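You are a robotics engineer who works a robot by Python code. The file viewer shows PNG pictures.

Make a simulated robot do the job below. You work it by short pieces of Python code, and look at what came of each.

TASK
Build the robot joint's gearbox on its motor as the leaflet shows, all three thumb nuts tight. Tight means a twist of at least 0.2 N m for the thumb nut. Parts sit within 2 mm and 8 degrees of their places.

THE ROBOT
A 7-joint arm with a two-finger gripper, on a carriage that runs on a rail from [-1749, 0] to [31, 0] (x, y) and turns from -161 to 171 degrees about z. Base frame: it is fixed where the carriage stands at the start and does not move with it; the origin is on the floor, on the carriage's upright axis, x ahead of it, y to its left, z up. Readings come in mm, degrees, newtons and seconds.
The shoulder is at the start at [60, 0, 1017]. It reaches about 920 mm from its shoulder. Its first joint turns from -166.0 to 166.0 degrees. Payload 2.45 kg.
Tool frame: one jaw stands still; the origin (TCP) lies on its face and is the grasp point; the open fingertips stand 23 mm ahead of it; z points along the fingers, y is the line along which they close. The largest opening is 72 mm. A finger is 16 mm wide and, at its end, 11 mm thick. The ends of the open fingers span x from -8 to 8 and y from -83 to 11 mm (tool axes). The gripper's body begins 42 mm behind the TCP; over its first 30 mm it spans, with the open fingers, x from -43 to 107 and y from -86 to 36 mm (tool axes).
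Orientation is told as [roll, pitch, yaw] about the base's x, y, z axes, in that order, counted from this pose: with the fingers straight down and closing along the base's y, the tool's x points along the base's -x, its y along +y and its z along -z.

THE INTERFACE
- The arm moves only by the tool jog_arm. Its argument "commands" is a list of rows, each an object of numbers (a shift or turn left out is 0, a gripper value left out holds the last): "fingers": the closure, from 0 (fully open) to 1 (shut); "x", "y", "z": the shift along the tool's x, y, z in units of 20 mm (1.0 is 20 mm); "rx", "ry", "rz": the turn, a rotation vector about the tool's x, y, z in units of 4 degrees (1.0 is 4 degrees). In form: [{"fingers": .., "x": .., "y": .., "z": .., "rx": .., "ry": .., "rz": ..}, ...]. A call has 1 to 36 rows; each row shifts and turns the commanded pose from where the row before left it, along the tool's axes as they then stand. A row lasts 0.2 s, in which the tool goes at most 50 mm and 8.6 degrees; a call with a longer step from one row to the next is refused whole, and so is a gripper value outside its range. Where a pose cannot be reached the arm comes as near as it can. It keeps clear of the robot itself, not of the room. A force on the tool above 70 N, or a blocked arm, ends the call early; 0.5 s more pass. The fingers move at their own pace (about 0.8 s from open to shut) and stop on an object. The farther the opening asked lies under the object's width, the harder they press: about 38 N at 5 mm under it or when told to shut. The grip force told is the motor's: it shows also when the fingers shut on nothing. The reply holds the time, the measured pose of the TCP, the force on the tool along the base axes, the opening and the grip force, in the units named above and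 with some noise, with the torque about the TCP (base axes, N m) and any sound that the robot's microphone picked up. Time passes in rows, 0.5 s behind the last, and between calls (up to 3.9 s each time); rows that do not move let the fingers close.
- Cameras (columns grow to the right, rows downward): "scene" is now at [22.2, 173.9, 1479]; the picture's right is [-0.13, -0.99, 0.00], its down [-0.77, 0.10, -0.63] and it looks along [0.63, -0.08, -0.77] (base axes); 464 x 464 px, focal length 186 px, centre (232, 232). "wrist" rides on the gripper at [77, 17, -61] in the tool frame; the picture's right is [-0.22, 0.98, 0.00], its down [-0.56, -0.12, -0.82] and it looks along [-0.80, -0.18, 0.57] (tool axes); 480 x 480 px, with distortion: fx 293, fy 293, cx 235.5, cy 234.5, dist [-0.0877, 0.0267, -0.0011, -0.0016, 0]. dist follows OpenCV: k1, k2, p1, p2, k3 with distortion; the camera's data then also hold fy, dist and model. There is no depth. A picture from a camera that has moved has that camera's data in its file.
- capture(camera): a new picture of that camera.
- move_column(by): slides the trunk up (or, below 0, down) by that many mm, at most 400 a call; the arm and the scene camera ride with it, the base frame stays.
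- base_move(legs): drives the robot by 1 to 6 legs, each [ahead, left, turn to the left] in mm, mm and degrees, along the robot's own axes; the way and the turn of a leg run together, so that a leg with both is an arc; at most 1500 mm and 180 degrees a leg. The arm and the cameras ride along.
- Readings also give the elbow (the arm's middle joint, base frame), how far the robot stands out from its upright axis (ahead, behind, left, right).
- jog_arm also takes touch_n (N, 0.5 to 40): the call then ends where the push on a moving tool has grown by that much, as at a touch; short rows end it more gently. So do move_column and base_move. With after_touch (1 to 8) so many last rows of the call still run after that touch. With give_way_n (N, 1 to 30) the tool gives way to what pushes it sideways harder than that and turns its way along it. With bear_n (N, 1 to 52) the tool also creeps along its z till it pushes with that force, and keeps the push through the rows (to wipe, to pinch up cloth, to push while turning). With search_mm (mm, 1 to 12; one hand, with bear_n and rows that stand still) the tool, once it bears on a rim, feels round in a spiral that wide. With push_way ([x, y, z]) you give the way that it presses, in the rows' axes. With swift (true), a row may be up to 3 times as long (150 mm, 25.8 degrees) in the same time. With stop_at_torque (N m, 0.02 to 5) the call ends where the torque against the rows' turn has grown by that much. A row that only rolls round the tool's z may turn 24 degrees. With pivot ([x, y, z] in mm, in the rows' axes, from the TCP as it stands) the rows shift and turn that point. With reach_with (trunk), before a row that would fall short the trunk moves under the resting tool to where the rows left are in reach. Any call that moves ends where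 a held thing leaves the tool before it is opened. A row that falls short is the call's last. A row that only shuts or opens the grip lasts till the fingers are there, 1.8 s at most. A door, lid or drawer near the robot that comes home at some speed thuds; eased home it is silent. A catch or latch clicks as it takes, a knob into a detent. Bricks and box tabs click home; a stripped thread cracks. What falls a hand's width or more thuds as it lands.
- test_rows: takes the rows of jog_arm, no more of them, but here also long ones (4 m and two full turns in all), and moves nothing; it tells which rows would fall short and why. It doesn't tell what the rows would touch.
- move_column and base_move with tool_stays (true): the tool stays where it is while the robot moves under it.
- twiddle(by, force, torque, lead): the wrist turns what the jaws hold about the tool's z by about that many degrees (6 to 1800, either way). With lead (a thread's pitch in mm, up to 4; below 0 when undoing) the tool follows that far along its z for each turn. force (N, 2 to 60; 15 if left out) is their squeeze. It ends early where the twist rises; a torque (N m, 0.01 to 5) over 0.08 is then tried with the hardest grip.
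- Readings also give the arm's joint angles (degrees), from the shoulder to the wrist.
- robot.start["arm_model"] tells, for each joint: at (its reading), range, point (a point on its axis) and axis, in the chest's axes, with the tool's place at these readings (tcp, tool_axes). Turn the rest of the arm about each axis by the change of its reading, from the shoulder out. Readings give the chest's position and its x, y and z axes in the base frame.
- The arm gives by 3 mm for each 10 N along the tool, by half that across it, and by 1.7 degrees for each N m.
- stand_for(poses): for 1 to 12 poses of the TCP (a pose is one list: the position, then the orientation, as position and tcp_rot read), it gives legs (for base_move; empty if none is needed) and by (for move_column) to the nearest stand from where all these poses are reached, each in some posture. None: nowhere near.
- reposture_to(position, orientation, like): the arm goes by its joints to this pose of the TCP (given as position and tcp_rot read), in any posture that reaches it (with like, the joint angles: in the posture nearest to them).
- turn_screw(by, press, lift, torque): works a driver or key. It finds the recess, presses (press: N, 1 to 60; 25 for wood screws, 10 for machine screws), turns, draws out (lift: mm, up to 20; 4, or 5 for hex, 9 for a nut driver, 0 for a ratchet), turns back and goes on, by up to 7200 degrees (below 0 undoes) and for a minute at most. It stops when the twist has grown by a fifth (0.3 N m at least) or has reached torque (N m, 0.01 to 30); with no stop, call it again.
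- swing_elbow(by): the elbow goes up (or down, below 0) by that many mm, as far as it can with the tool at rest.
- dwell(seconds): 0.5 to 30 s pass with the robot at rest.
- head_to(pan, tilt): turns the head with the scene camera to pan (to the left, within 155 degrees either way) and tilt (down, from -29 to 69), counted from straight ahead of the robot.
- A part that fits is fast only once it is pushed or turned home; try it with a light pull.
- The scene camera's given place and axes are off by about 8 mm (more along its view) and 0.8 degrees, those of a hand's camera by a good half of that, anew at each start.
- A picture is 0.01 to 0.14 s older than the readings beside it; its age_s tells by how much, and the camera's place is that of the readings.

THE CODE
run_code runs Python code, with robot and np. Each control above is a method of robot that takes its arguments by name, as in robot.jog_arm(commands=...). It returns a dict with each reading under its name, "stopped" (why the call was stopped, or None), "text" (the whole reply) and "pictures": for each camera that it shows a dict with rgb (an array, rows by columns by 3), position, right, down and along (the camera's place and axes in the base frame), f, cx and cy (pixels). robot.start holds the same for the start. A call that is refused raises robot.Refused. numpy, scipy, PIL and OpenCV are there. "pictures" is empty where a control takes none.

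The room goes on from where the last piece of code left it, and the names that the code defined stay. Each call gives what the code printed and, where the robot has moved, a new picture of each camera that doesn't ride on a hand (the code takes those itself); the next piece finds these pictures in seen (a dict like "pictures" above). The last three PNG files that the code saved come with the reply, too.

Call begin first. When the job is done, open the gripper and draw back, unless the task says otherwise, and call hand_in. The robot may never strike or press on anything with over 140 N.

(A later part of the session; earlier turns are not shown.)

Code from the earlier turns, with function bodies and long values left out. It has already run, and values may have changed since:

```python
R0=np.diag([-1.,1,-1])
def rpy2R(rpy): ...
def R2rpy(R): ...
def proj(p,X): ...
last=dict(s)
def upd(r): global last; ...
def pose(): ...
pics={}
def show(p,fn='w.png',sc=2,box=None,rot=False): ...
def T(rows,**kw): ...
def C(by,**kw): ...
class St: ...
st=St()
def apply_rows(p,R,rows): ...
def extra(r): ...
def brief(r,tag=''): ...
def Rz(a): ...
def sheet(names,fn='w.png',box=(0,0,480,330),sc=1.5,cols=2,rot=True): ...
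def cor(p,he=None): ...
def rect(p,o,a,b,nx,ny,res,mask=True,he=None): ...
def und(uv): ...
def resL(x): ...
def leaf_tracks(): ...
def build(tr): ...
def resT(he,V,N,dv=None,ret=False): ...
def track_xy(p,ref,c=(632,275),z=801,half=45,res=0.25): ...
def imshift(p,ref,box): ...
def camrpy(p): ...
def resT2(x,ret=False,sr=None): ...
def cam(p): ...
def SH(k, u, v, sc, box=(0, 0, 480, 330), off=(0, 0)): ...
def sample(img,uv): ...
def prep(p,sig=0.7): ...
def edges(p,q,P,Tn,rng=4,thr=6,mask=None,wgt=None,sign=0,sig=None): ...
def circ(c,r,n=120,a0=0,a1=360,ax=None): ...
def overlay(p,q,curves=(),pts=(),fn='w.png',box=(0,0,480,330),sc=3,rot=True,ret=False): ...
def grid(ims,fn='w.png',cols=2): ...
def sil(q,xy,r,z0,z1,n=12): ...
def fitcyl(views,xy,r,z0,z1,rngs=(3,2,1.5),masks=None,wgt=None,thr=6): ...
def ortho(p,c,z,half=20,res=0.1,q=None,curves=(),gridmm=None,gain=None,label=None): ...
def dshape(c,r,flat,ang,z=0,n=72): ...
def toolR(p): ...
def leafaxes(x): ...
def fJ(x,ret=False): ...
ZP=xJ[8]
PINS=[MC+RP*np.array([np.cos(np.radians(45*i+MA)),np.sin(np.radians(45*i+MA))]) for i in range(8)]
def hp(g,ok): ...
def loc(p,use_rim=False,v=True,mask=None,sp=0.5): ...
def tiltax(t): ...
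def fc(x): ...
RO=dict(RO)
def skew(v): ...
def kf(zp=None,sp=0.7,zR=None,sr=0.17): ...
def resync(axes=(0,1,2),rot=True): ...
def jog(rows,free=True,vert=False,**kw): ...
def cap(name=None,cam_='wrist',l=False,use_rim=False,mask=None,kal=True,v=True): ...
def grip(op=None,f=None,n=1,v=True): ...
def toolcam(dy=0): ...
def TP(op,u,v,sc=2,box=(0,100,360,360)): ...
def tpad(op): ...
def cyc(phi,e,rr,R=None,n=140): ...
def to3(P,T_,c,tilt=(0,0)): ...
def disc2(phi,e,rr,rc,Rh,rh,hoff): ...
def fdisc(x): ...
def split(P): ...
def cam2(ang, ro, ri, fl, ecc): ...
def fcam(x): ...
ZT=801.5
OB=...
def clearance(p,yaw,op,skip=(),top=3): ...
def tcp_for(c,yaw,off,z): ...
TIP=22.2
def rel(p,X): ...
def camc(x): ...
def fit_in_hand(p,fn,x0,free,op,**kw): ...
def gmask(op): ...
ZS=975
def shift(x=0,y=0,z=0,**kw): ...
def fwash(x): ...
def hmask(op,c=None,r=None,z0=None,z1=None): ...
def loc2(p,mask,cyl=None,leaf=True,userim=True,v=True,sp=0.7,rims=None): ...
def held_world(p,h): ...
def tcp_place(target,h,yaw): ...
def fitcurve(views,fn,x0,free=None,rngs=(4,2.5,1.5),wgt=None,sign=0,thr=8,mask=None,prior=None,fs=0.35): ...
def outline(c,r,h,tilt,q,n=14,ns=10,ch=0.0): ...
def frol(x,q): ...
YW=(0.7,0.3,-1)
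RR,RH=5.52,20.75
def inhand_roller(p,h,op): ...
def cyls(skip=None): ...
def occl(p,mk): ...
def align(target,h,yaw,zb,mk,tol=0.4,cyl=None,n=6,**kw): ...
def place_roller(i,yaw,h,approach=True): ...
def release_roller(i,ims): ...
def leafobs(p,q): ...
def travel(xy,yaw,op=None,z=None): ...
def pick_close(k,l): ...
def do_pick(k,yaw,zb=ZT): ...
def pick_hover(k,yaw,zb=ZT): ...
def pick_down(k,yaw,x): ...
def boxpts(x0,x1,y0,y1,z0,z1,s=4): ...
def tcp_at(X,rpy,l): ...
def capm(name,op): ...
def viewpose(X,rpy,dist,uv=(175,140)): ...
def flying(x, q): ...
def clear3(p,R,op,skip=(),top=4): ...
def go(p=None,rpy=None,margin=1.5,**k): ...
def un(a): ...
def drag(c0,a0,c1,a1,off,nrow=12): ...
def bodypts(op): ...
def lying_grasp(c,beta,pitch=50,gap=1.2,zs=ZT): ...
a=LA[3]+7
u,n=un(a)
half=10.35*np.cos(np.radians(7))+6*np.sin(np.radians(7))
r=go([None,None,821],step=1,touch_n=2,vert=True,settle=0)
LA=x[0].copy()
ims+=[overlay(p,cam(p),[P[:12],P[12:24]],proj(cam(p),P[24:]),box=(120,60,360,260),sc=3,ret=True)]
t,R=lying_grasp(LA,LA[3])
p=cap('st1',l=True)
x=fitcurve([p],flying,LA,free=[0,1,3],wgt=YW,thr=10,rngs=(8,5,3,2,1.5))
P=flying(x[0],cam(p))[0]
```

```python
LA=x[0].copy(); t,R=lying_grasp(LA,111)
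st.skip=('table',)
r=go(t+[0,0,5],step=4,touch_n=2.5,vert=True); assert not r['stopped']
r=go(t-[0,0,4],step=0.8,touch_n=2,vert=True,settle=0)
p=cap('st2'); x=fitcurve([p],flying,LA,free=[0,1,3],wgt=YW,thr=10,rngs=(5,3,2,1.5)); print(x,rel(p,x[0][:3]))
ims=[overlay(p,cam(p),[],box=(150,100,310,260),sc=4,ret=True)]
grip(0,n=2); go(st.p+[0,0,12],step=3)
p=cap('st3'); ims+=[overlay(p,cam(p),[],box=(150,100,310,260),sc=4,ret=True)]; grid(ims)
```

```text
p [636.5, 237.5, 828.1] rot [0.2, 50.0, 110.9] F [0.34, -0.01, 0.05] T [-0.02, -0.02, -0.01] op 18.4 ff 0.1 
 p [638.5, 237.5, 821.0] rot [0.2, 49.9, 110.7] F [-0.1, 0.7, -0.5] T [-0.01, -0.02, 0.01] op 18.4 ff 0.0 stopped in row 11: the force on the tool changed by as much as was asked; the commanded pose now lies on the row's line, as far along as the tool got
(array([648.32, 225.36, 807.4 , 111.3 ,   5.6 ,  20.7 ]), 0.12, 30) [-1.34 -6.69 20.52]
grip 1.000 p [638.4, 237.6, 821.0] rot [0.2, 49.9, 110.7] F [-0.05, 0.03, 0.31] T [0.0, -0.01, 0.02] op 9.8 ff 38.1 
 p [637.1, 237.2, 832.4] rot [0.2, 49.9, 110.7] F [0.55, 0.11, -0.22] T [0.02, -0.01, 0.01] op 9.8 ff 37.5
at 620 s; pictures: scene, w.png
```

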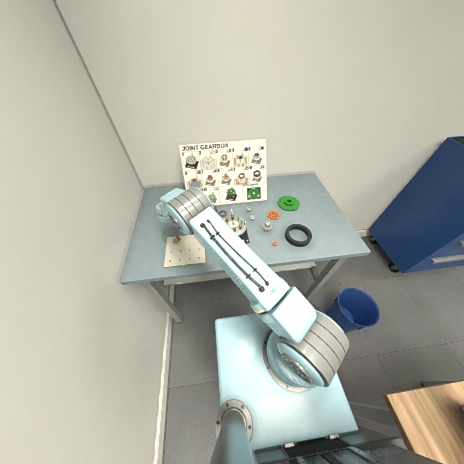

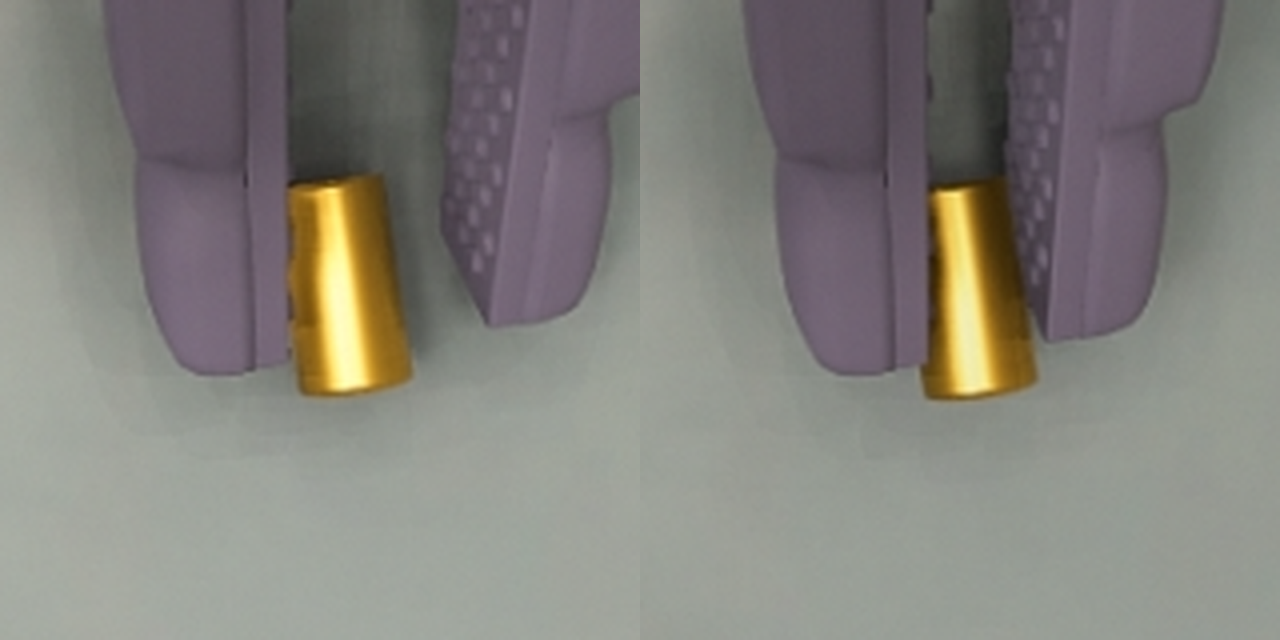

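```python
hb=np.array([5.4,-5.0,28.5]); res=[]
for S_ in [(x_,y_) for x_ in (610,630,650,670,690) for y_ in (200,225,250,275)]:
    for b in range(-60,141,15):
        rpy=[0,-31,b]; t=tcp_at([*S_,ZT+0.9],rpy,hb); c=clear3(t,rpy,19,skip=('table',),top=4)
        c=[a for a in c if a[1]!='table']
        w=t-rpy2R(rpy)[:,2]*181; d=np.linalg.norm(w-[60,0,1017])
        if c and c[0][0]>8 and 380<d<700: res.append((c[0][0],S_,b,c[0],round(d)))
for r_ in sorted(res,reverse=True)[:25]: print(r_)
```

```text
(16.1, (650, 200), 120, (16.1, 'bearing', 'cam'), 647)
(13.5, (650, 275), -60, (13.5, 'rE', 'cam'), 656)
(13.2, (650, 200), 105, (13.2, 'stud0', 'wrist'), 621)
(12.7, (630, 200), 120, (12.7, 'bearing', 'cam'), 628)
(11.6, (650, 200), 135, (11.6, 'leaflet', 'cam'), 672)
(10.8, (670, 200), 105, (10.8, 'leaflet', 'body'), 640)
(10.5, (690, 200), -30, (10.5, 'tray', 'cam'), 601)
(10.5, (670, 275), -60, (10.5, 'bdisc', 'cam'), 673)
(10.2, (690, 275), -30, (10.2, 'bdisc', 'cam'), 637)
(9.8, (670, 225), 90, (9.8, 'stud0', 'wrist'), 618)
(9.3, (610, 275), 120, (9.3, 'bearing', 'cam'), 626)
(9.2, (630, 200), 135, (9.2, 'bearing', 'cam'), 652)
(8.8, (670, 200), 90, (8.8, 'mbase3', 'cam'), 614)
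(8.4, (690, 275), 45, (8.4, 'mbase1', 'cam'), 591)
(8.3, (670, 225), 105, (8.3, 'bearing', 'cam'), 645)
at 620 s; pictures: none, as the robot has not moved
```

```python
rpy=[0,-31,118]; t=tcp_at([650,203,ZT+0.9],rpy,hb); print(t)
st.skip=()
go([642,222,850],step=6,settle=0,v=False)
go(t+[0,0,22],rpy,test=True)
go(t+[0,0,22],rpy,step=8,astep=4); print(last['joint angles'])
p=cap('st4'); ims=[overlay(p,cam(p),[],box=(150,60,310,220),sc=3,ret=True)]
st.skip=('table',)
r=go(t+[0,0,5],step=4,touch_n=2.5,vert=True); assert not r['stopped']
r=go(t-[0,0,3],step=0.8,touch_n=2,vert=True,settle=0)
p=cap('st5'); ims+=[overlay(p,cam(p),[],box=(150,60,310,220),sc=3,ret=True)]
grid(ims)
```

```text
[650.3  191.78 829.61]
every row is in reach
 p [650.9, 191.4, 851.8] rot [-0.1, -30.9, 118.0] F [-0.06, 0.05, -0.11] T [0.04, 0.02, -0.01] op 9.8 ff 37.8 
[10.1, 66.8, 41.4, 70.0, -28.3, 70.1, -119.8]
 p [648.8, 190.4, 835.6] rot [-0.1, -30.9, 118.0] F [0.52, 0.52, -0.18] T [0.0, -0.01, 0.0] op 9.8 ff 38.1 
 p [650.9, 192.2, 829.6] rot [-0.1, -30.9, 118.0] F [0.3, 0.0, 0.4] T [-0.01, 0.03, -0.01] op 9.8 ff 37.6 stopped in row 10: the force on the tool changed by as much as was asked; the commanded pose now lies on the row's line, as far along as the tool got
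at 630 s; pictures: scene, w.png
```

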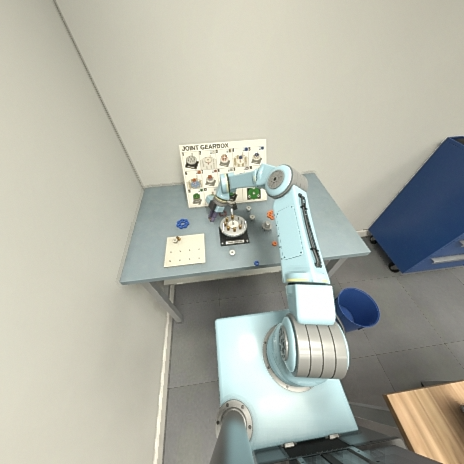

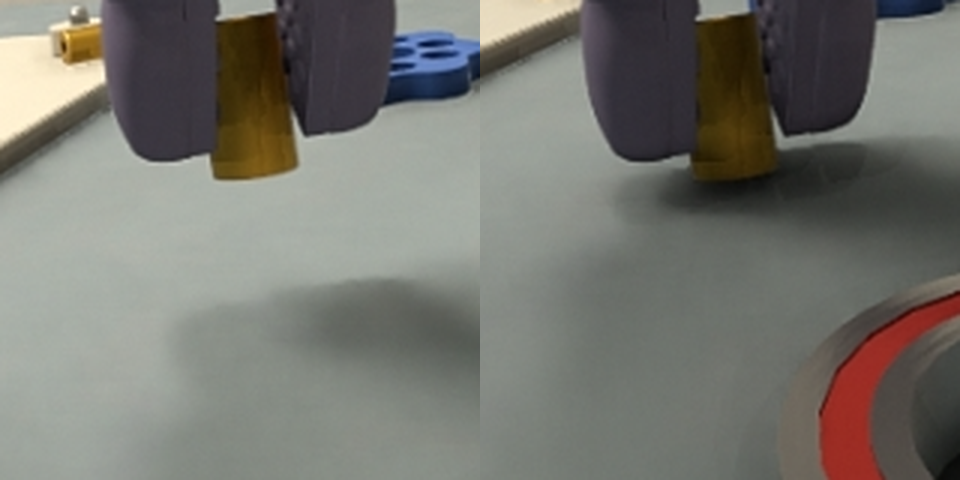

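```python
grip(14,v=False); upd(robot.dwell(seconds=0.7)); grip(19,v=False)
p=cap('st6'); ims=[overlay(p,cam(p),[],box=(150,60,310,220),sc=3,ret=True)]
shift(y=1.5,v=False); go([None,None,870],step=5,v=False); st.skip=()
go([650,215,900],[0,-10,100],v=False)
p=cap('st7'); x=fitcurve([p],frol,[650,202,ZT,0,0,RR,RH],free=[0,1],wgt=YW,thr=10,rngs=(9,6,4,2,1.5)); print(x); x=x[0]
ims+=[overlay(p,cam(p),[frol(x,cam(p))[0]],box=(150,30,310,190),sc=3,ret=True)]; grid(ims)
RO['rA']=x[:3]+[0,0,RH]; OB['rA']=(*x[:2],5.8,823)
for y in range(-60,61,15): print(y,clear3(tcp_for(x,y,7,ZT+6+TIP),[0,0,y],19,skip=('rA','table'),top=1))
for y in range(0,76,15): print('pin7',y,clear3(tcp_for(PINS[7],y,5.3,ZP+6+TIP),[0,0,y],15.5,skip=('pin7','motor'),top=2))
```

```text
(array([650.3 , 203.89, 801.5 ,   0.  ,   0.  ,   5.52,  20.75]), 0.25, 36)
-60 [(3.1, 'motor', 'body')]
-45 [(7.1, 'motor', 'body')]
-30 [(1.2, 'motor', 'body')]
-15 [(-4.7, 'motor', 'body')]
0 [(4.8, 'motor', 'body')]
15 [(5.1, 'motor', 'cam')]
30 [(-8.0, 'motor', 'cam')]
45 [(-8.0, 'motor', 'cam')]
60 [(-8.0, 'motor', 'cam')]
pin7 0 [(0.8, 'pin0', 'fix'), (14.1, 'shaft', 'fix')]
pin7 15 [(3.0, 'pin0', 'fix'), (11.3, 'shaft', 'fix')]
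pin7 30 [(7.6, 'pin0', 'fix'), (11.4, 'shaft', 'fix')]
pin7 45 [(11.2, 'pin0', 'fix'), (12.6, 'shaft', 'fix')]
pin7 60 [(11.3, 'pin6', 'fix'), (11.4, 'shaft', 'fix')]
pin7 75 [(6.7, 'pin6', 'fix'), (11.3, 'shaft', 'fix')]
at 636 s; pictures: scene, w.png
```

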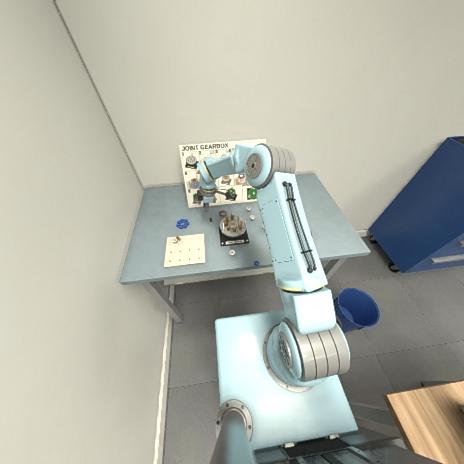

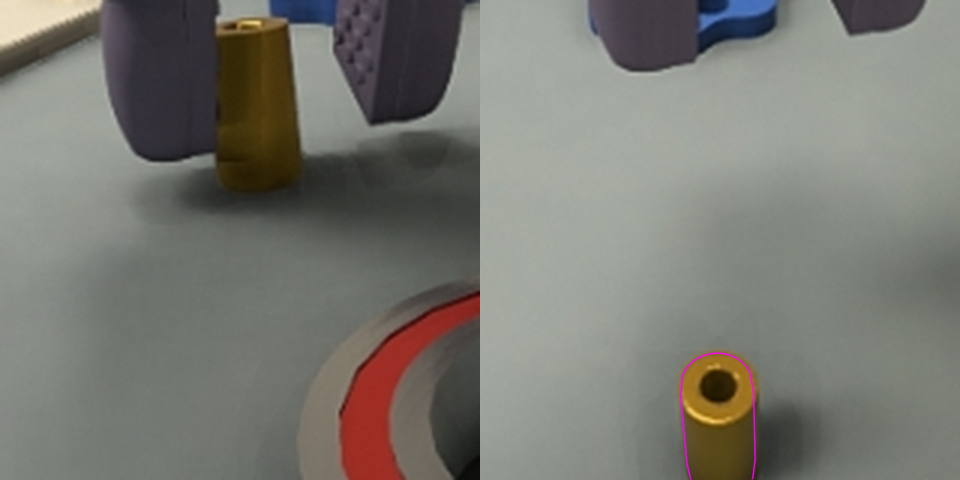

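```python
GH=6
for y in (90,100,110,120,135): print(y,clear3(tcp_for(x,y,7,ZT+6+TIP),[0,0,y],19,skip=('rA','table'),top=1))
def pick_hover(k,yaw,zb=ZT,ztravel=None):
    c=RO['r'+k]; zg=zb+GH+TIP
    travel(tcp_for(c,yaw,7,0),yaw,19,z=ztravel)
    go([None,None,zg+60],v=False,settle=0)
    r=go([None,None,zg+28],v=False,step=5,touch_n=3,vert=True); assert not r['stopped']
    p=cap(l=True)
    x=fitcurve([p],frol,[*c[:2],zb,0,0,RR,RH],free=[0,1],wgt=YW,thr=10,rngs=(7,4,2,1.5)); print('fit',x)
    OB.pop('r'+k,None)
    return p,x[0]
def pick_down(k,yaw,x):
    zg=x[2]+GH+TIP
    r=go(tcp_for(x,yaw,7,zg+18),step=4,v=False,settle=0,touch_n=2.5,vert=True); assert not r['stopped']
    r=go([None,None,zg],step=3,touch_n=2.5,vert=True,v=False,settle=3)
    assert not r['stopped']
    p=cap(l=True); x2=fitcurve([p],frol,x,free=[0,1],wgt=YW,thr=10,rngs=(4,2,1.5)); l=R0@rel(p,x2[0][:3]); print('at grasp',x2[0][:3],x2[1:],l)
    return p,l
def place_roller(i,yaw,h,approach=True):
    h=np.array(h[:3]); mk=hmask(10.8,h,6,h[2],h[2]+21)
    st.skip=(f'pin{i}','motor')
    print('clear',clear3(tcp_place([*PINS[i],ZP],h,yaw),[0,0,yaw],15.5,skip=st.skip,top=2))
    if approach:
        travel(tcp_place([*PINS[i],0],h,yaw),yaw,z=931-h[2])
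        go(tcp_place([*PINS[i],910],h,yaw),step=12,v=False,settle=0); go(tcp_place([*PINS[i],902],h,yaw),step=3,v=False)
    p,e=align(PINS[i],h,yaw,902,mk)
    ims=[overlay(p,cam(p),[],box=(150,60,310,220),sc=3,ret=True)]
    if np.hypot(*e[:2])>0.9: return False,ims
    r=go([None,None,894-h[2]],step=1,touch_n=3,vert=True,settle=1,v=False,free=False)
    if not r['stopped']:
        r=go([None,None,ZP+3-h[2]],step=2.5,touch_n=3,vert=True,settle=0,v=False,free=False)
    if not r['stopped']:
        r=go([None,None,ZP-3-h[2]],step=1,touch_n=2.5,vert=True,settle=0,v=False,free=False)
    p=cap(); loc2(p,occl(p,mk),cyl=cyls(i),v=False); e=held_world(p,h)-[*PINS[i],ZP]; print('  down err',e)
    ims.append(overlay(p,cam(p),[],box=(150,60,310,220),sc=3,ret=True))
    if e[2]>1.5: return False,ims
    out=release_roller(i,ims); st.skip=()
    return out
h,ims=do_pick('A',110)
if h is not None:
    ok,im2=place_roller(7,50,h); ims+=im2; print(ok)
grid(ims,cols=3)
```

```text
90 [(-5.6, 'motor', 'cam')]
100 [(10.1, 'motor', 'cam')]
110 [(22.1, 'motor', 'cam')]
120 [(30.8, 'motor', 'cam')]
135 [(38.1, 'mbase1', 'fix')]
loc n 0 0 tcp [643.87 201.55 857.46] d [0. 0. 0.] sd [0.5 0.5 0.5] res None rpy [  0.17  -0.16 110.1 ]
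fit (array([649.96, 204.43, 801.5 ,   0.  ,   0.  ,   5.52,  20.75]), 0.27, 34)
loc n 0 0 tcp [643.17 201.7  829.3 ] d [0. 0. 0.] sd [0.5 0.5 0.5] res None rpy [  0.19  -0.12 110.12]
at grasp [650.2  203.88 801.5 ] (0.17, 16) [ -0.43  -7.45 -27.78]
grip 1.000 p [643.6, 202.4, 828.0] rot [0.1, -0.1, 110.0] F [0.14, -0.01, 0.27] T [0.01, 0.01, 0.0] op 10.0 ff 37.7 
in hand (array([ -0.87,  -5.16, -27.78,   0.04,  -0.  ,   5.52,  20.75]), 0.13, 21)
held (array([ -0.64,  -5.21, -27.78,   0.  ,   0.  ,   5.52,  20.75]), 0.26, 22)
clear [(11.3, 'pin0', 'fix'), (12.5, 'shaft', 'fix')]
  align err [-0.38  0.17 -0.53] sd [0.05 0.04 0.04] cmd-true [ 0.49 -0.15  0.54] rpy [-0.24 -0.19 49.85]
  align err [ 0.65 -0.16 -0.66] sd [0.04 0.05 0.06] cmd-true [-0.23  0.26  0.64] rpy [-0.22 -0.25 50.01]
  align err [-0.5  -0.96 -0.13] sd [0.05 0.05 0.05] cmd-true [0.36 0.97 0.08] rpy [-0.31 -0.15 49.94]
  align err [-0.61  0.06 -0.07] sd [0.07 0.06 0.06] cmd-true [ 0.89  0.68 -0.03] rpy [-0.3  -0.16 50.04]
  align err [0.86 0.26 0.11] sd [0.04 0.04 0.05] cmd-true [-0.1   0.39 -0.19] rpy [-0.26 -0.18 49.99]
  align err [ 0.09 -0.03 -0.17] sd [0.05 0.05 0.05] cmd-true [0.   0.42 0.1 ] rpy [-0.25 -0.17 49.99]
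 p [567.6, 84.3, 904.4] rot [-0.2, -0.1, 50.0] F [-1.0, -0.3, -0.1] T [0.0, 0.0, -0.01] op 10.0 ff 38.3 stopped in row 6: the force on the tool changed by as much as was asked; the commanded pose now lies on the row's line, as far along as the tool got
  down err [ 0.22  0.42 -0.26]
True
at 669 s; pictures: scene, w.png
```

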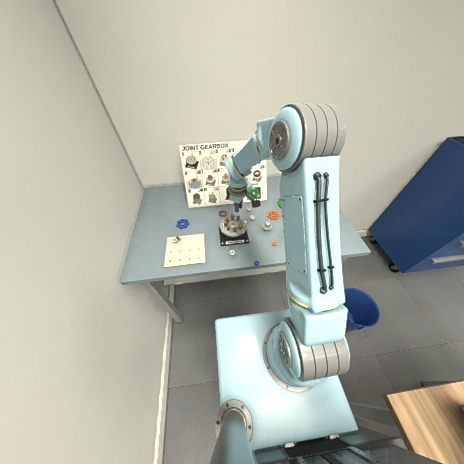

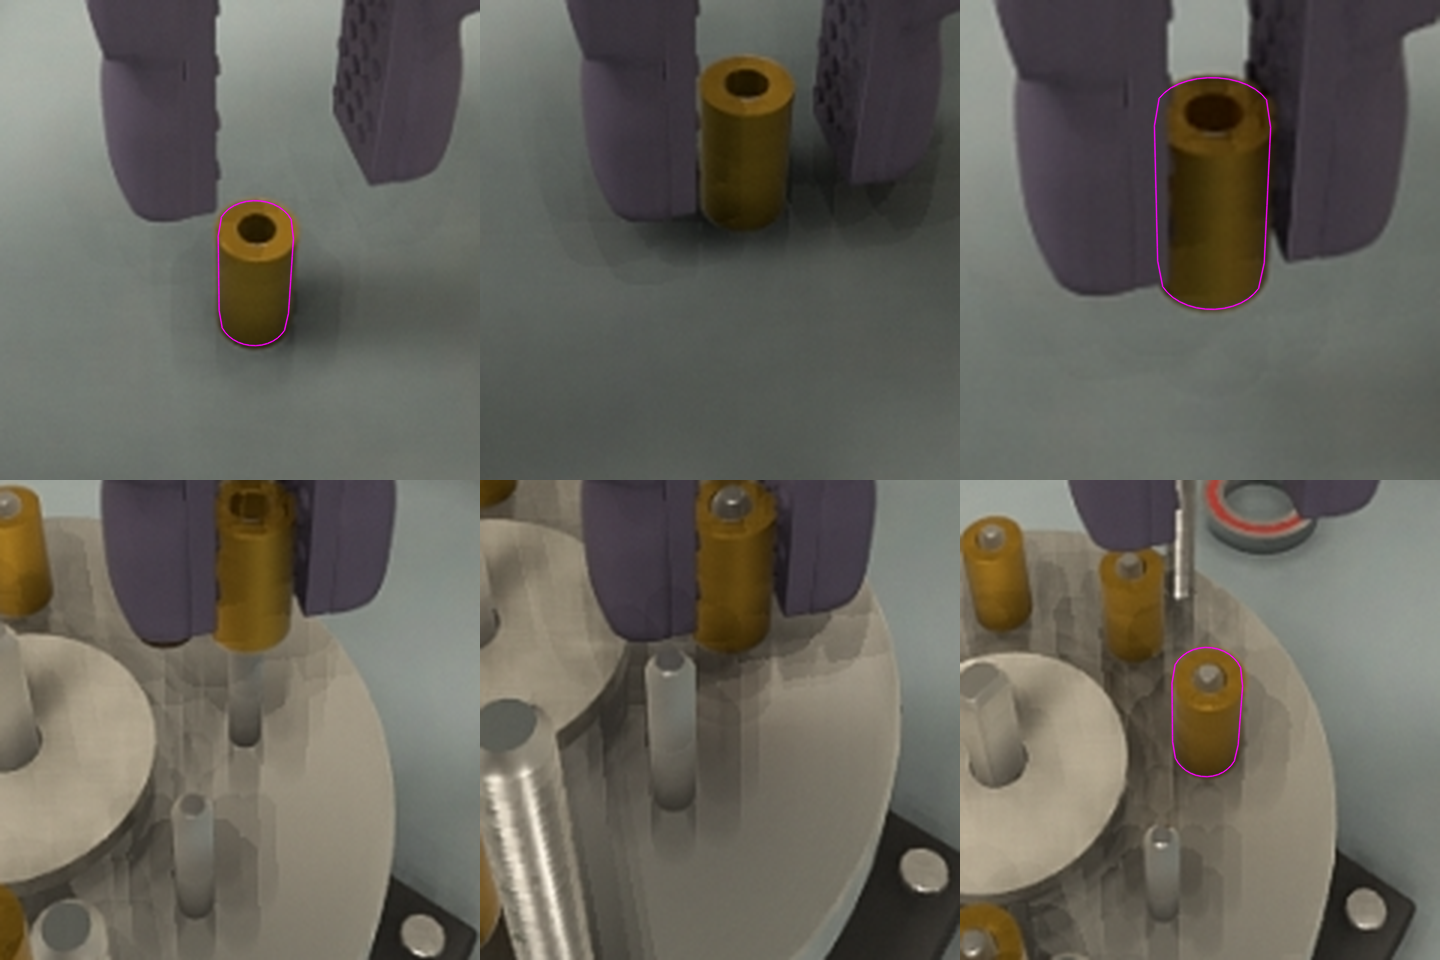

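```python
XE=np.array([555,364,815.5])
go([None,None,ZS],v=False); grip(40,v=False)
for i,rpy in enumerate([[0,10,40],[0,10,-20],[0,10,-70]]):
    t=viewpose(XE,rpy,175,(185,130)); go([t[0],t[1],max(t[2],st.p[2]-60)],rpy,v=False); go(t,v=False); p=cap(f'le{i}',l=True); print(t)
x=fitcurve(['le0','le1','le2'],flying,[556,363,815.5,50,5.6,20.7],free=[0,1,3],wgt=YW,thr=10,rngs=(12,8,5,3,2,1.5)); print(x); LE=x[0].copy()
ims=[]
for k in ['le0','le1','le2']:
    q=cam(k); u=proj(q,XE)[0].astype(int); P=flying(LE,q)[0]
    ims.append(overlay(pics[k],q,[P[:12],P[12:24]],proj(q,P[24:]),box=(u[0]-70,u[1]-60,u[0]+70,u[1]+60),sc=5,ret=True))
ims.append(ortho('le1',(552,370),817.5,30,0.1,gridmm=10))
grid(ims)
```

```text
loc n 0 0 tcp [538.47 392.31 893.61] d [0. 0. 0.] sd [0.5 0.5 0.5] res None rpy [ 0.19  9.9  39.95]
[538.64 392.48 893.44]
loc n 0 0 tcp [571.38 392.62 893.51] d [0. 0. 0.] sd [0.5 0.5 0.5] res None rpy [ -0.03  10.01 -19.94]
[571.48 392.4  893.44]
loc n 39 0 tcp [587.7  369.32 893.28] d [ 0.45 -0.26 -0.24] sd [0.13 0.16 0.06] res 0.26 rpy [ -0.16  10.   -69.96]
[587.35 369.63 893.44]
(array([552.55, 356.11, 815.5 ,  45.13,   5.6 ,  20.7 ]), 0.33, 109)
at 680 s; pictures: scene, w.png
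```

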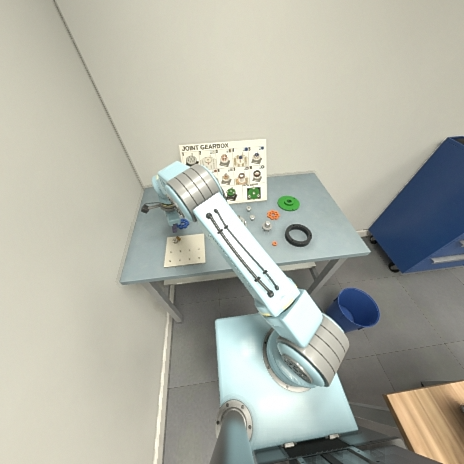

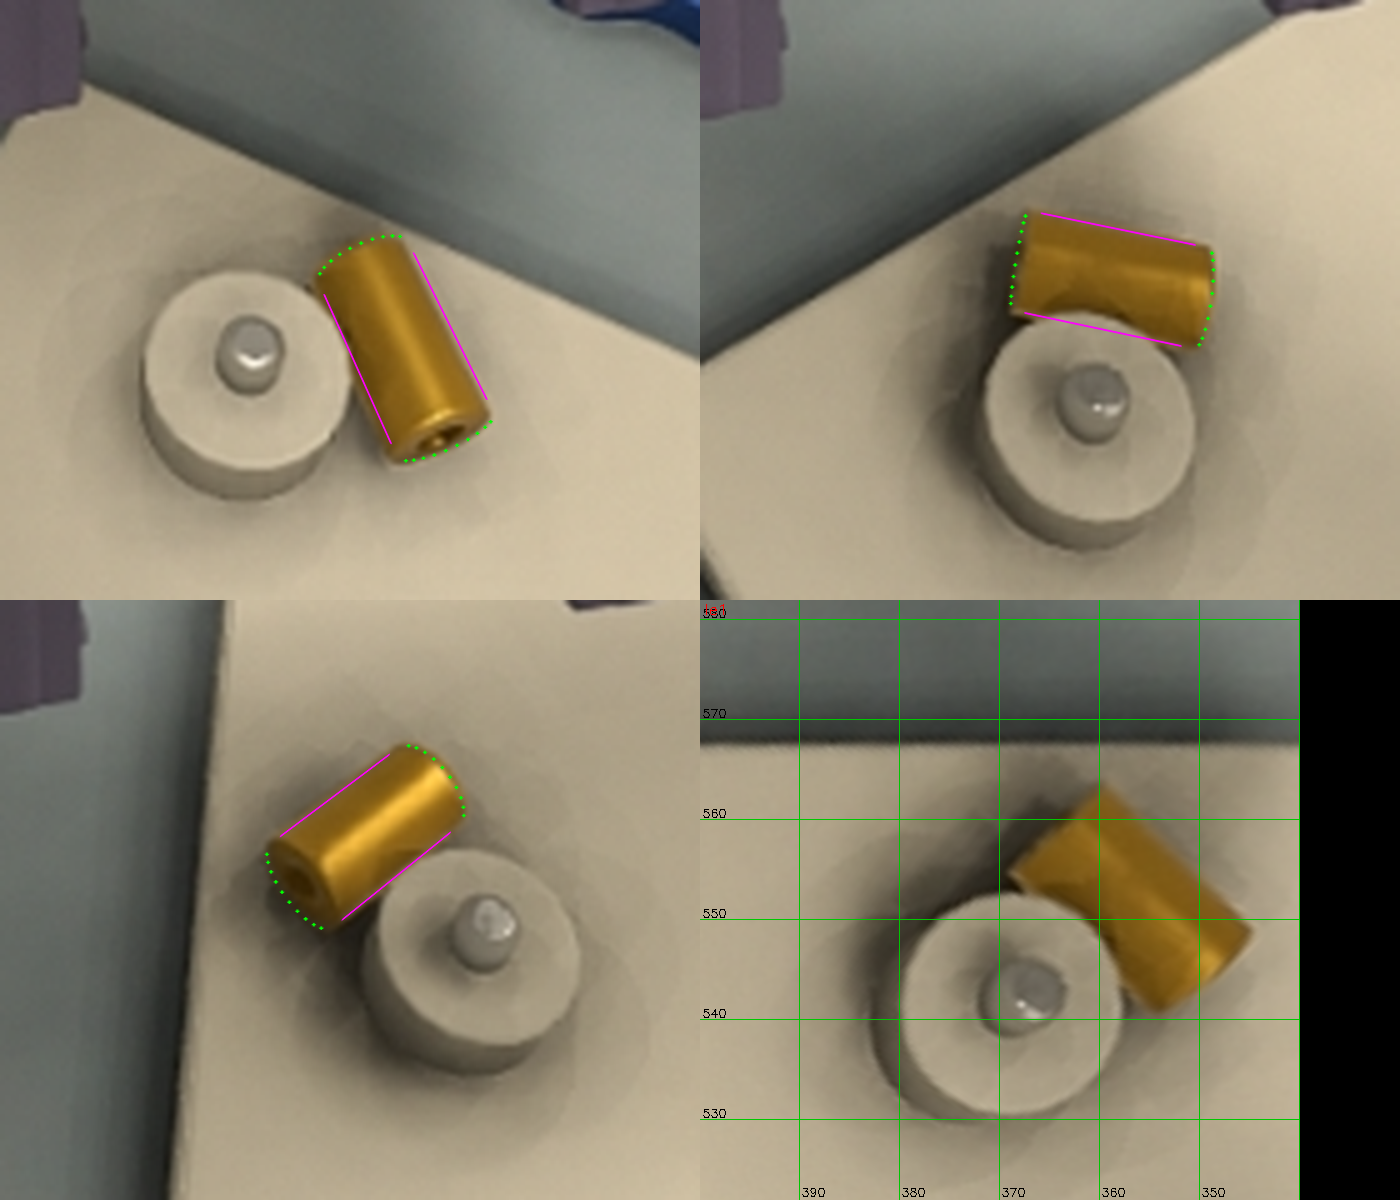

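```python
xp=fitcurve(['le0','le1','le2'],fc,[540.7,369.5,821,10.5],rngs=(4,2.5,1.5)); print(xp)
OB['post']=(*xp[0][:2],xp[0][3]+0.3,xp[0][2]+0.5); OB['postpeg']=(*xp[0][:2],3.5,831); OB.pop('rE')
for i_,(x_,y_) in enumerate([(x_,y_) for x_ in (441,482) for y_ in (263,304,345,386)]): OB[f'peg{i_}']=(x_,y_,4,818)
u,n=un(LE[3]); t=LE[:3]+u*11.6+0.5*n; t[2]=809.6+1.5+TIP; yaw=LE[3]-90
st.skip=('table',); print(clear3(t,[0,0,yaw],28,skip=st.skip))
go([t[0],t[1],880],[0,0,yaw],fingers=1-28/71.8,v=False); go([None,None,860],step=8,v=False)
p=cap('le3',l=True); x=fitcurve([p],flying,LE,free=[0,1,3],wgt=YW,thr=10,rngs=(4,3,2,1.5)); print(x); LE=x[0].copy()
t[:2]=(LE[:3]+u*11.6+0.5*n)[:2]
r=go(t+[0,0,14],step=4,touch_n=2.5,vert=True,v=False); assert not r['stopped']
r=go(t,step=2,touch_n=2,vert=True)
p=cap('le4',l=True); x=fitcurve([p],flying,LE,free=[0,1,3],wgt=YW,thr=10,rngs=(4,3,2,1.5)); print(x,rel(p,x[0][:3]))
ims=[overlay(p,cam(p),[],box=(120,60,360,260),sc=3,ret=True)]
assert not r['stopped']
grip(0,n=2); go([None,None,t[2]+20],step=5)
p=cap(); ims+=[overlay(p,cam(p),[],box=(120,60,360,260),sc=3,ret=True)]; grid(ims)
go([620,270,852],[0,0,0],step=10,astep=4,settle=0,v=False)
go([646,234,840],[0,0,21],step=8,astep=4,settle=0,v=False)
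go([None,None,829],step=4,v=False)
r=go([None,None,821],step=1,touch_n=2,vert=True,settle=0)
grip(27,v=False); shift(y=1.0,v=False); go([None,None,860],step=6,v=False); st.skip=()
p=cap('le5',l=True)
x=fitcurve([p],flying,[649.5,224,ZT+5.9,111,5.6,20.7],free=[0,1,3],wgt=YW,thr=10,rngs=(8,5,3,2,1.5)); print(x); LA=x[0].copy()
P=flying(x[0],cam(p))[0]
ims+=[overlay(p,cam(p),[P[:12],P[12:24]],proj(cam(p),P[24:]),box=(120,60,360,260),sc=3,ret=True)]; grid(ims)
```

```text
(array([541.05, 369.73, 819.86,  10.8 ]), 0.36, 144)
[(3.3, 'post', 'fix'), (9.6, 'post', 'mov'), (10.9, 'postpeg', 'fix'), (17.2, 'postpeg', 'mov')]
loc n 18 0 tcp [560.82 364.27 860.55] d [-0.25  0.27  0.27] sd [0.24 0.14 0.05] res 0.32 rpy [  0.     0.39 -45.09]
(array([551.86, 356.43, 815.5 ,  45.04,   5.6 ,  20.7 ]), 0.18, 30)
 p [560.6, 362.7, 832.8] rot [0.0, 0.3, -45.0] F [-0.24, 0.17, 0.15] T [0.03, -0.02, 0.0] op 28.1 ff 0.0 
loc n 11 0 tcp [560.41 364.3  832.92] d [ 0.18  0.31 -0.22] sd [0.34 0.19 0.06] res 0.24 rpy [  0.06   0.31 -45.11]
(array([551.65, 356.94, 815.5 ,  44.73,   5.6 ,  20.7 ]), 0.2, 22) [  0.87 -11.42  17.41]
grip 1.000 p [560.6, 362.7, 832.7] rot [0.0, 0.3, -45.0] F [-0.27, -0.25, 0.06] T [0.02, -0.03, 0.03] op 20.0 ff 37.7 
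 p [560.5, 364.6, 854.3] rot [0.0, 0.3, -44.9] F [0.0, 0.15, -0.1] T [-0.02, -0.01, -0.01] op 20.0 ff 38.0 
 p [645.6, 234.6, 824.8] rot [0.0, -0.4, 20.8] F [0.4, 0.2, -0.8] T [-0.01, -0.02, 0.01] op 20.0 ff 38.2 stopped in row 7: the force on the tool changed by as much as was asked; the commanded pose now lies on the row's line, as far along as the tool got
loc n 5 0 tcp [644.64 235.14 859.89] d [-1.17 -0.07 -0.5 ] sd [0.35 0.17 0.15] res 0.19 rpy [-0.07 -0.31 20.92]
(array([648.66, 223.63, 807.4 , 111.1 ,   5.6 ,  20.7 ]), 0.22, 38)
at 699 s; pictures: scene, w.png
```

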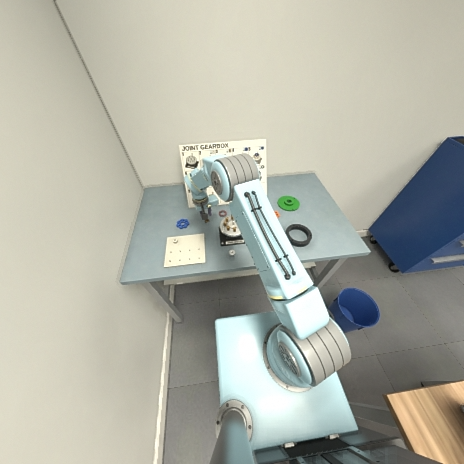

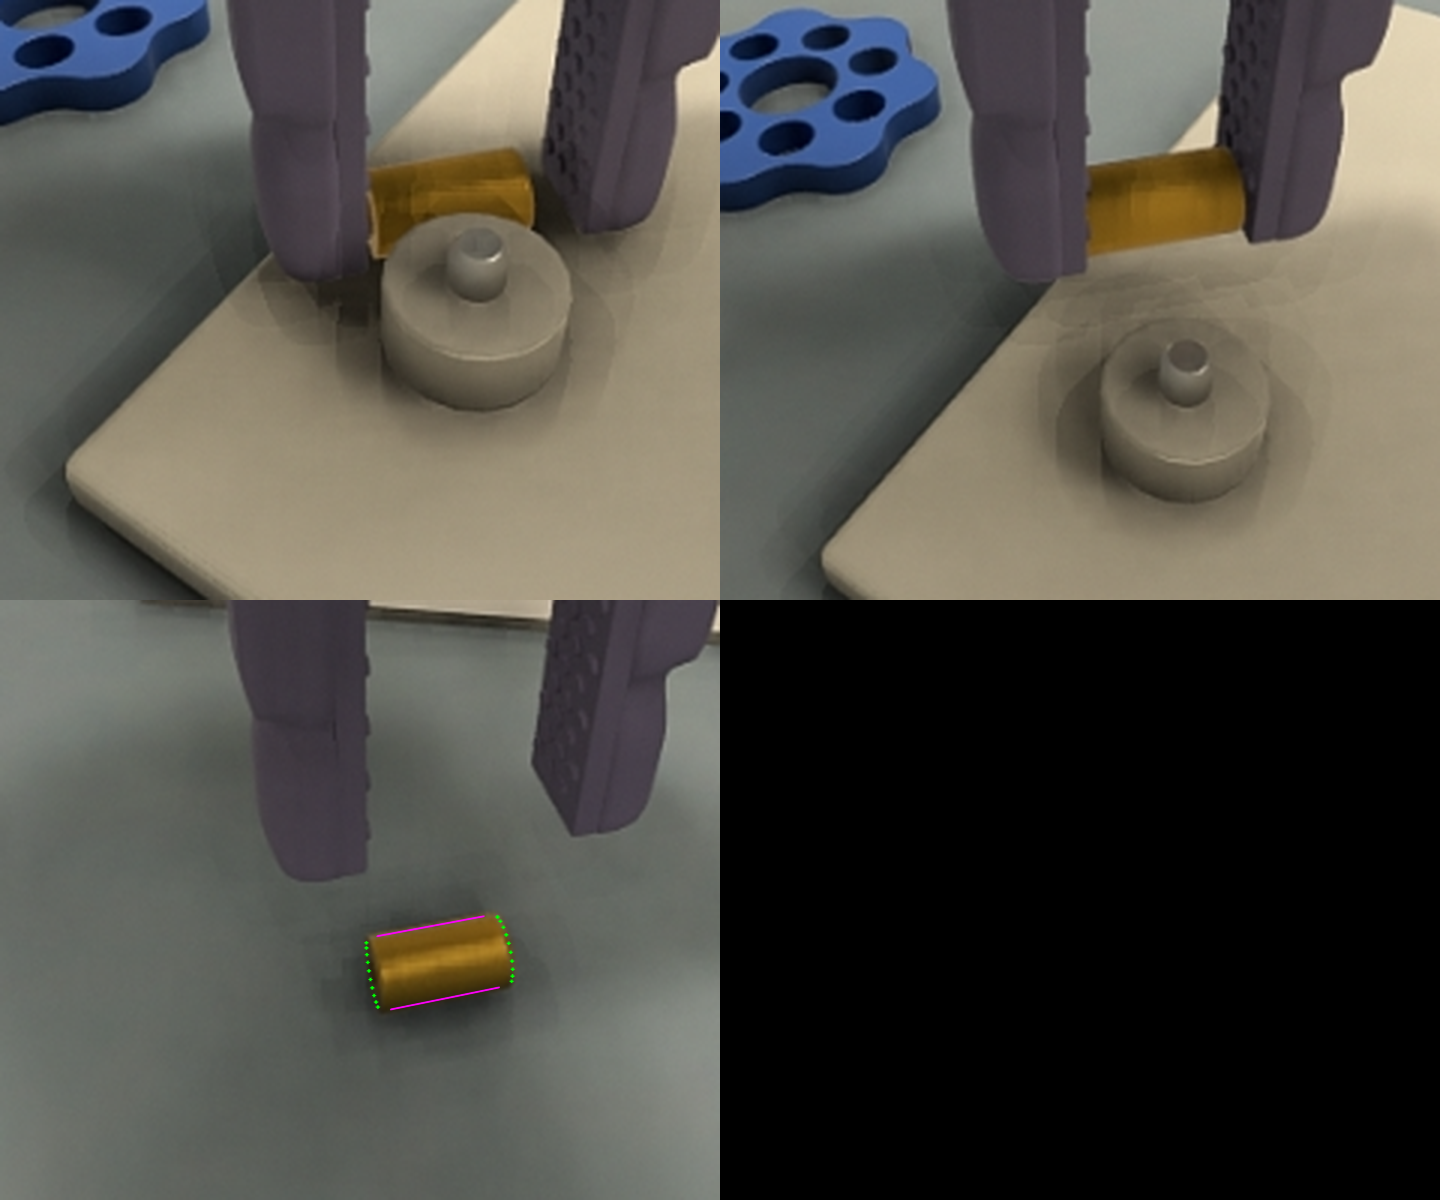

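```python
go([630,250,940],v=False); go(None,[0,0,111],v=False)
t,R=lying_grasp(LA,111)
go(t+[0,0,60],R,fingers=1-19/71.8,v=False); go(t+[0,0,25],step=10,v=False)
p=cap('st1'); x=fitcurve([p],flying,LA,free=[0,1,3],wgt=YW,thr=10,rngs=(8,5,3,2,1.5)); print(x)
assert np.linalg.norm(x[0][:2]-LA[:2])<3
LA=x[0].copy(); t,R=lying_grasp(LA,111)
st.skip=('table',)
r=go(t+[0,0,5],step=4,touch_n=2.5,vert=True,v=False); assert not r['stopped']
r=go(t-[0,0,4],step=0.8,touch_n=2,vert=True,settle=0)
p=cap('st2'); x=fitcurve([p],flying,LA,free=[0,1,3],wgt=YW,thr=10,rngs=(5,3,2,1.5)); l=rel(p,x[0][:3]); print(x,l)
ims=[overlay(p,cam(p),[],box=(150,100,310,260),sc=3,ret=True)]
assert np.linalg.norm(l-[-1.3,-7,20.5])<2.5
grip(0,n=2); go(st.p+[0,0,12],step=3,v=False)
p=cap('st3'); ims+=[overlay(p,cam(p),[],box=(150,100,310,260),sc=3,ret=True)]
hb=np.array([l[0]+6.7,-5,l[2]+8])
rpy=[0,-31,118]; t=tcp_at([650,203,ZT+0.9],rpy,hb); st.skip=()
go([642,222,850],step=6,settle=0,v=False)
go(t+[0,0,22],rpy,step=8,astep=4,v=False)
st.skip=('table',)
r=go(t+[0,0,5],step=4,touch_n=2.5,vert=True,v=False); assert not r['stopped']
r=go(t-[0,0,3],step=0.8,touch_n=2,vert=True,settle=0); assert r['stopped']
grip(14,v=False); upd(robot.dwell(seconds=0.7)); grip(19,v=False)
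p=cap('st6'); ims+=[overlay(p,cam(p),[],box=(150,60,310,220),sc=3,ret=True)]
shift(y=1.5,v=False); go([None,None,870],step=5,v=False); st.skip=()
go([645,205,885],[0,0,110],v=False)
p=cap('st7'); x=fitcurve([p],frol,[650,203.5,ZT,0,0,RR,RH],free=[0,1],wgt=YW,thr=10,rngs=(9,6,4,2,1.5)); print(x); x=x[0]
ims+=[overlay(p,cam(p),[frol(x,cam(p))[0]],box=(150,60,310,220),sc=3,ret=True)]; grid(ims)
RO['rE']=x[:3]+[0,0,RH]; OB['rE']=(*x[:2],5.8,823)
```

```text
(array([649.19, 224.66, 807.4 , 110.51,   5.6 ,  20.7 ]), 0.18, 24)
 p [638.1, 236.4, 822.0] rot [0.2, 49.8, 111.3] F [0.4, 0.5, 0.9] T [-0.02, -0.02, 0.0] op 18.2 ff 0.2 stopped in row 12: the force on the tool changed by as much as was asked; the commanded pose now lies on the row's line, as far along as the tool got
(array([649.52, 224.3 , 807.4 , 111.07,   5.6 ,  20.7 ]), 0.1, 30) [-1.35 -6.61 20.59]
grip 1.000 p [638.0, 236.4, 822.0] rot [0.2, 49.8, 111.3] F [0.17, 0.23, 0.38] T [-0.02, -0.01, -0.02] op 10.0 ff 38.0 
 p [649.1, 191.5, 829.3] rot [-0.1, -30.8, 118.0] F [0.3, 0.0, -0.2] T [0.01, -0.01, 0.02] op 10.0 ff 37.9 stopped in row 8: the force on the tool changed by as much as was asked; the commanded pose now lies on the row's line, as far along as the tool got
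(array([650.07, 204.25, 801.5 ,   0.  ,   0.  ,   5.52,  20.75]), 0.26, 24)
at 729 s; pictures: scene, w.png
```

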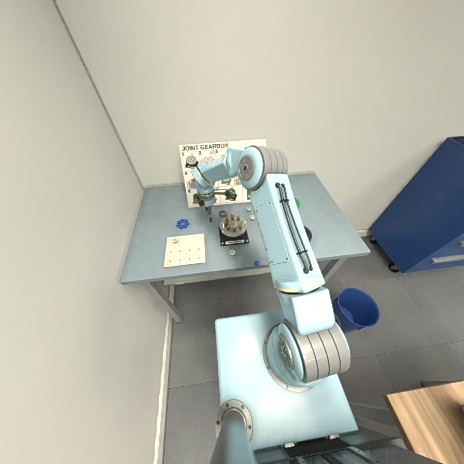

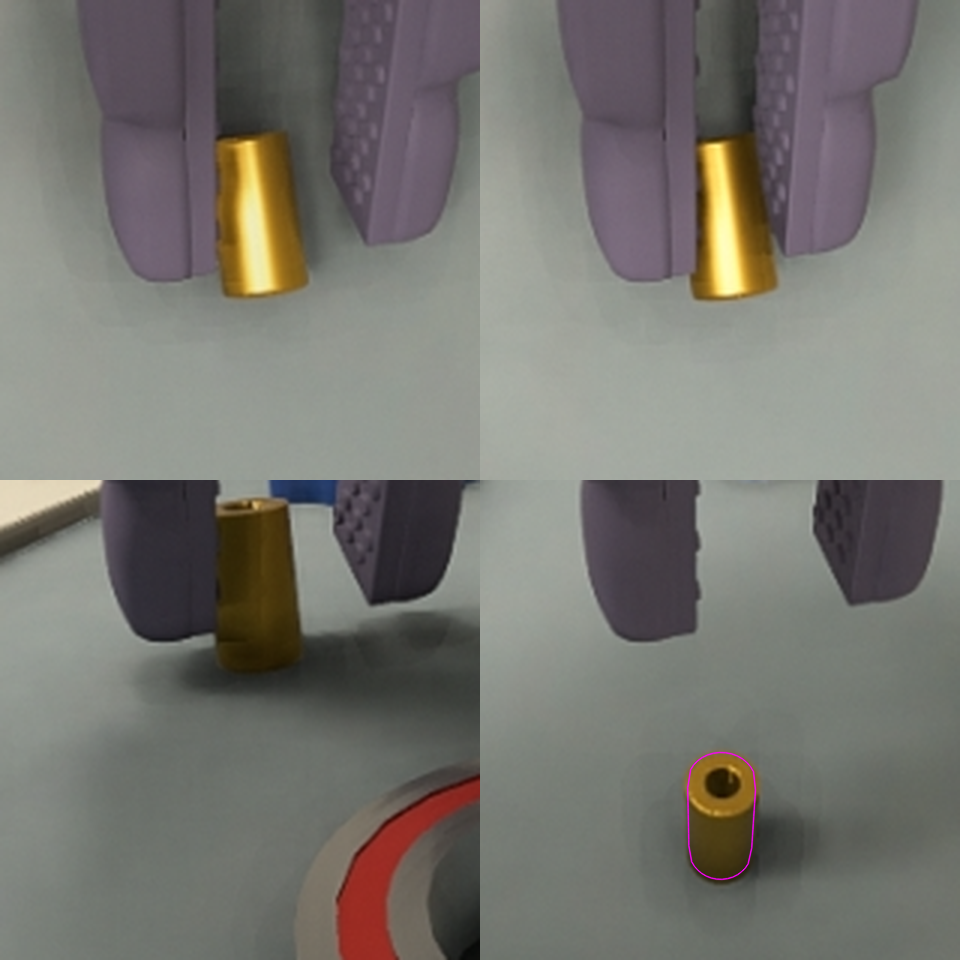

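```python
def align(target,h,yaw,zb,mk,tol=0.5,cyl=None,n=7,gain=0.6,**kw):
    for it in range(n):
        p=cap(); loc2(p,occl(p,mk),cyl=cyls() if cyl is None else cyl,v=False,**kw); e=held_world(p,h)-[*target[:2],zb]
        print('  align err',e,'sd',p['sd'],'rpy',R2rpy(toolR(p)))
        if np.hypot(*e[:2])<tol+0.03*it or it==n-1: break
        t=st.p-[e[0]*gain,e[1]*gain,0]
        go(t+[0,0,2],v=False,settle=0,free=False); go(t,step=2,v=False,settle=2,free=False)
    st.p=p['ttcp'].copy(); st.P[:3,:]=0; st.P[:,:3]=0; st.P[:3,:3]=np.eye(3)*0.2
    return p,e
_ph=pick_hover
pick_hover=lambda k,yaw,zb=ZT: _ph(k,yaw,zb,ztravel=888)
h,ims=do_pick('E',110)
if h is not None:
    ok,im2=place_roller(6,8,h); ims+=im2; print(ok)
grid(ims,cols=3)
go([535,112,975],[0,12,0],fingers=0,v=False); p=capm('r8',71.8)
overlay(p,cam(p),[outline([*PINS[i],ZP],5.8,20.7,(0,0),cam(p))[0] for i in range(8)],box=(100,0,380,220),sc=4,fn='w1.png')
```

```text
loc n 0 0 tcp [643.5  201.91 857.69] d [0. 0. 0.] sd [0.5 0.5 0.5] res None rpy [  0.05   0.11 110.01]
fit (array([649.82, 204.38, 801.5 ,   0.  ,   0.  ,   5.52,  20.75]), 0.25, 33)
loc n 0 0 tcp [643.09 202.12 829.82] d [0. 0. 0.] sd [0.5 0.5 0.5] res None rpy [  0.05   0.07 109.97]
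at grasp [650.18 204.46 801.5 ] (0.21, 19) [ -0.19  -7.49 -28.31]
grip 1.000 p [643.3, 202.1, 829.9] rot [0.1, 0.2, 110.1] F [0.34, 0.26, -0.28] T [0.03, 0.0, -0.04] op 10.1 ff 37.5 
in hand (array([ -0.19,  -5.2 , -28.31,   0.  ,   0.  ,   5.52,  20.75]), 0.0, 2)
Traceback (most recent call last):
  File "code49", line 3, in inhand_roller
    return fit_in_hand(p,frol,[*h[:3],0,0,RR,RH],[0,1],op,wgt=YW,thr=10,rngs=(3,2,1.5))
  File "code37", line 8, in fit_in_hand
    return fitcurve([pp],fn,x0,free=free,mask=gmask(op),**kw)
  File "code47", line 19, in fitcurve
    so=least_squares(f,x[free],loss='cauchy',f_scale=fs); x[free]=so.x
  File "code47", line 18, in f
    return np.concatenate(o)
           ~~~~~~~~~~~~~~^^^
ValueError: need at least one array to concatenate
at 739 s; pictures: scene
```

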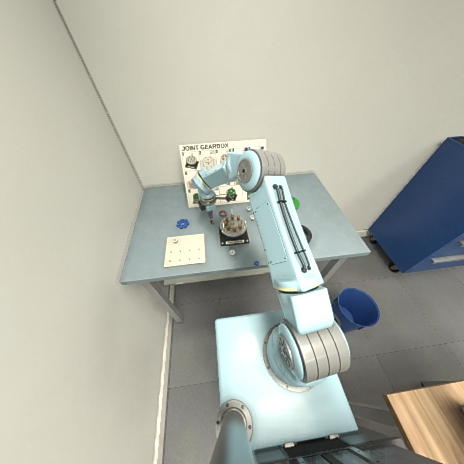

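```python
print(last['text'])
r=upd(robot.dwell(seconds=0.5)); brief(r)
p=cap('lost4'); show(p,'w.png',rot=True)
```

```text
t: 738.9
position: [643.0, 204.1, 858.1]
tcp_rot: [0.1, 0.2, 110.1]
wrist_force: [0.5, -0.6, -0.4]
mean force: [-0.03, -0.04, -0.01]
torque: [0.01, 0.0, 0.01]
opening: 0.0
finger_force: 9.7
joint angles: [-6.0, 55.9, 24.0, 77.9, -41.8, 60.4, -89.6]
elbow: [410.7, 51.6, 1218.7]
joints allow a turn about the tool's z of: [360.0, -90.0]
trunk travel left (down, up): [-500.0, 90.0]
robot x, y, heading: [1.1, -0.5, -0.1]
stands out: [724.0, 1959.0, 264.0, 218.0]
chest position: [0.3, 0.2, 1016.6]
chest axes: [[1.0, 0.0, 0.0], [0.0, 1.0, 0.0], [0.0, 0.0, 1.0]]
head pan, tilt: [-7.4, 50.8]
 p [643.0, 204.1, 858.1] rot [0.1, 0.2, 110.1] F [-0.07, -0.2, 0.56] T [0.0, 0.02, 0.0] op 0.0 ff 29.1
at 740 s; pictures: scene, w.png
```

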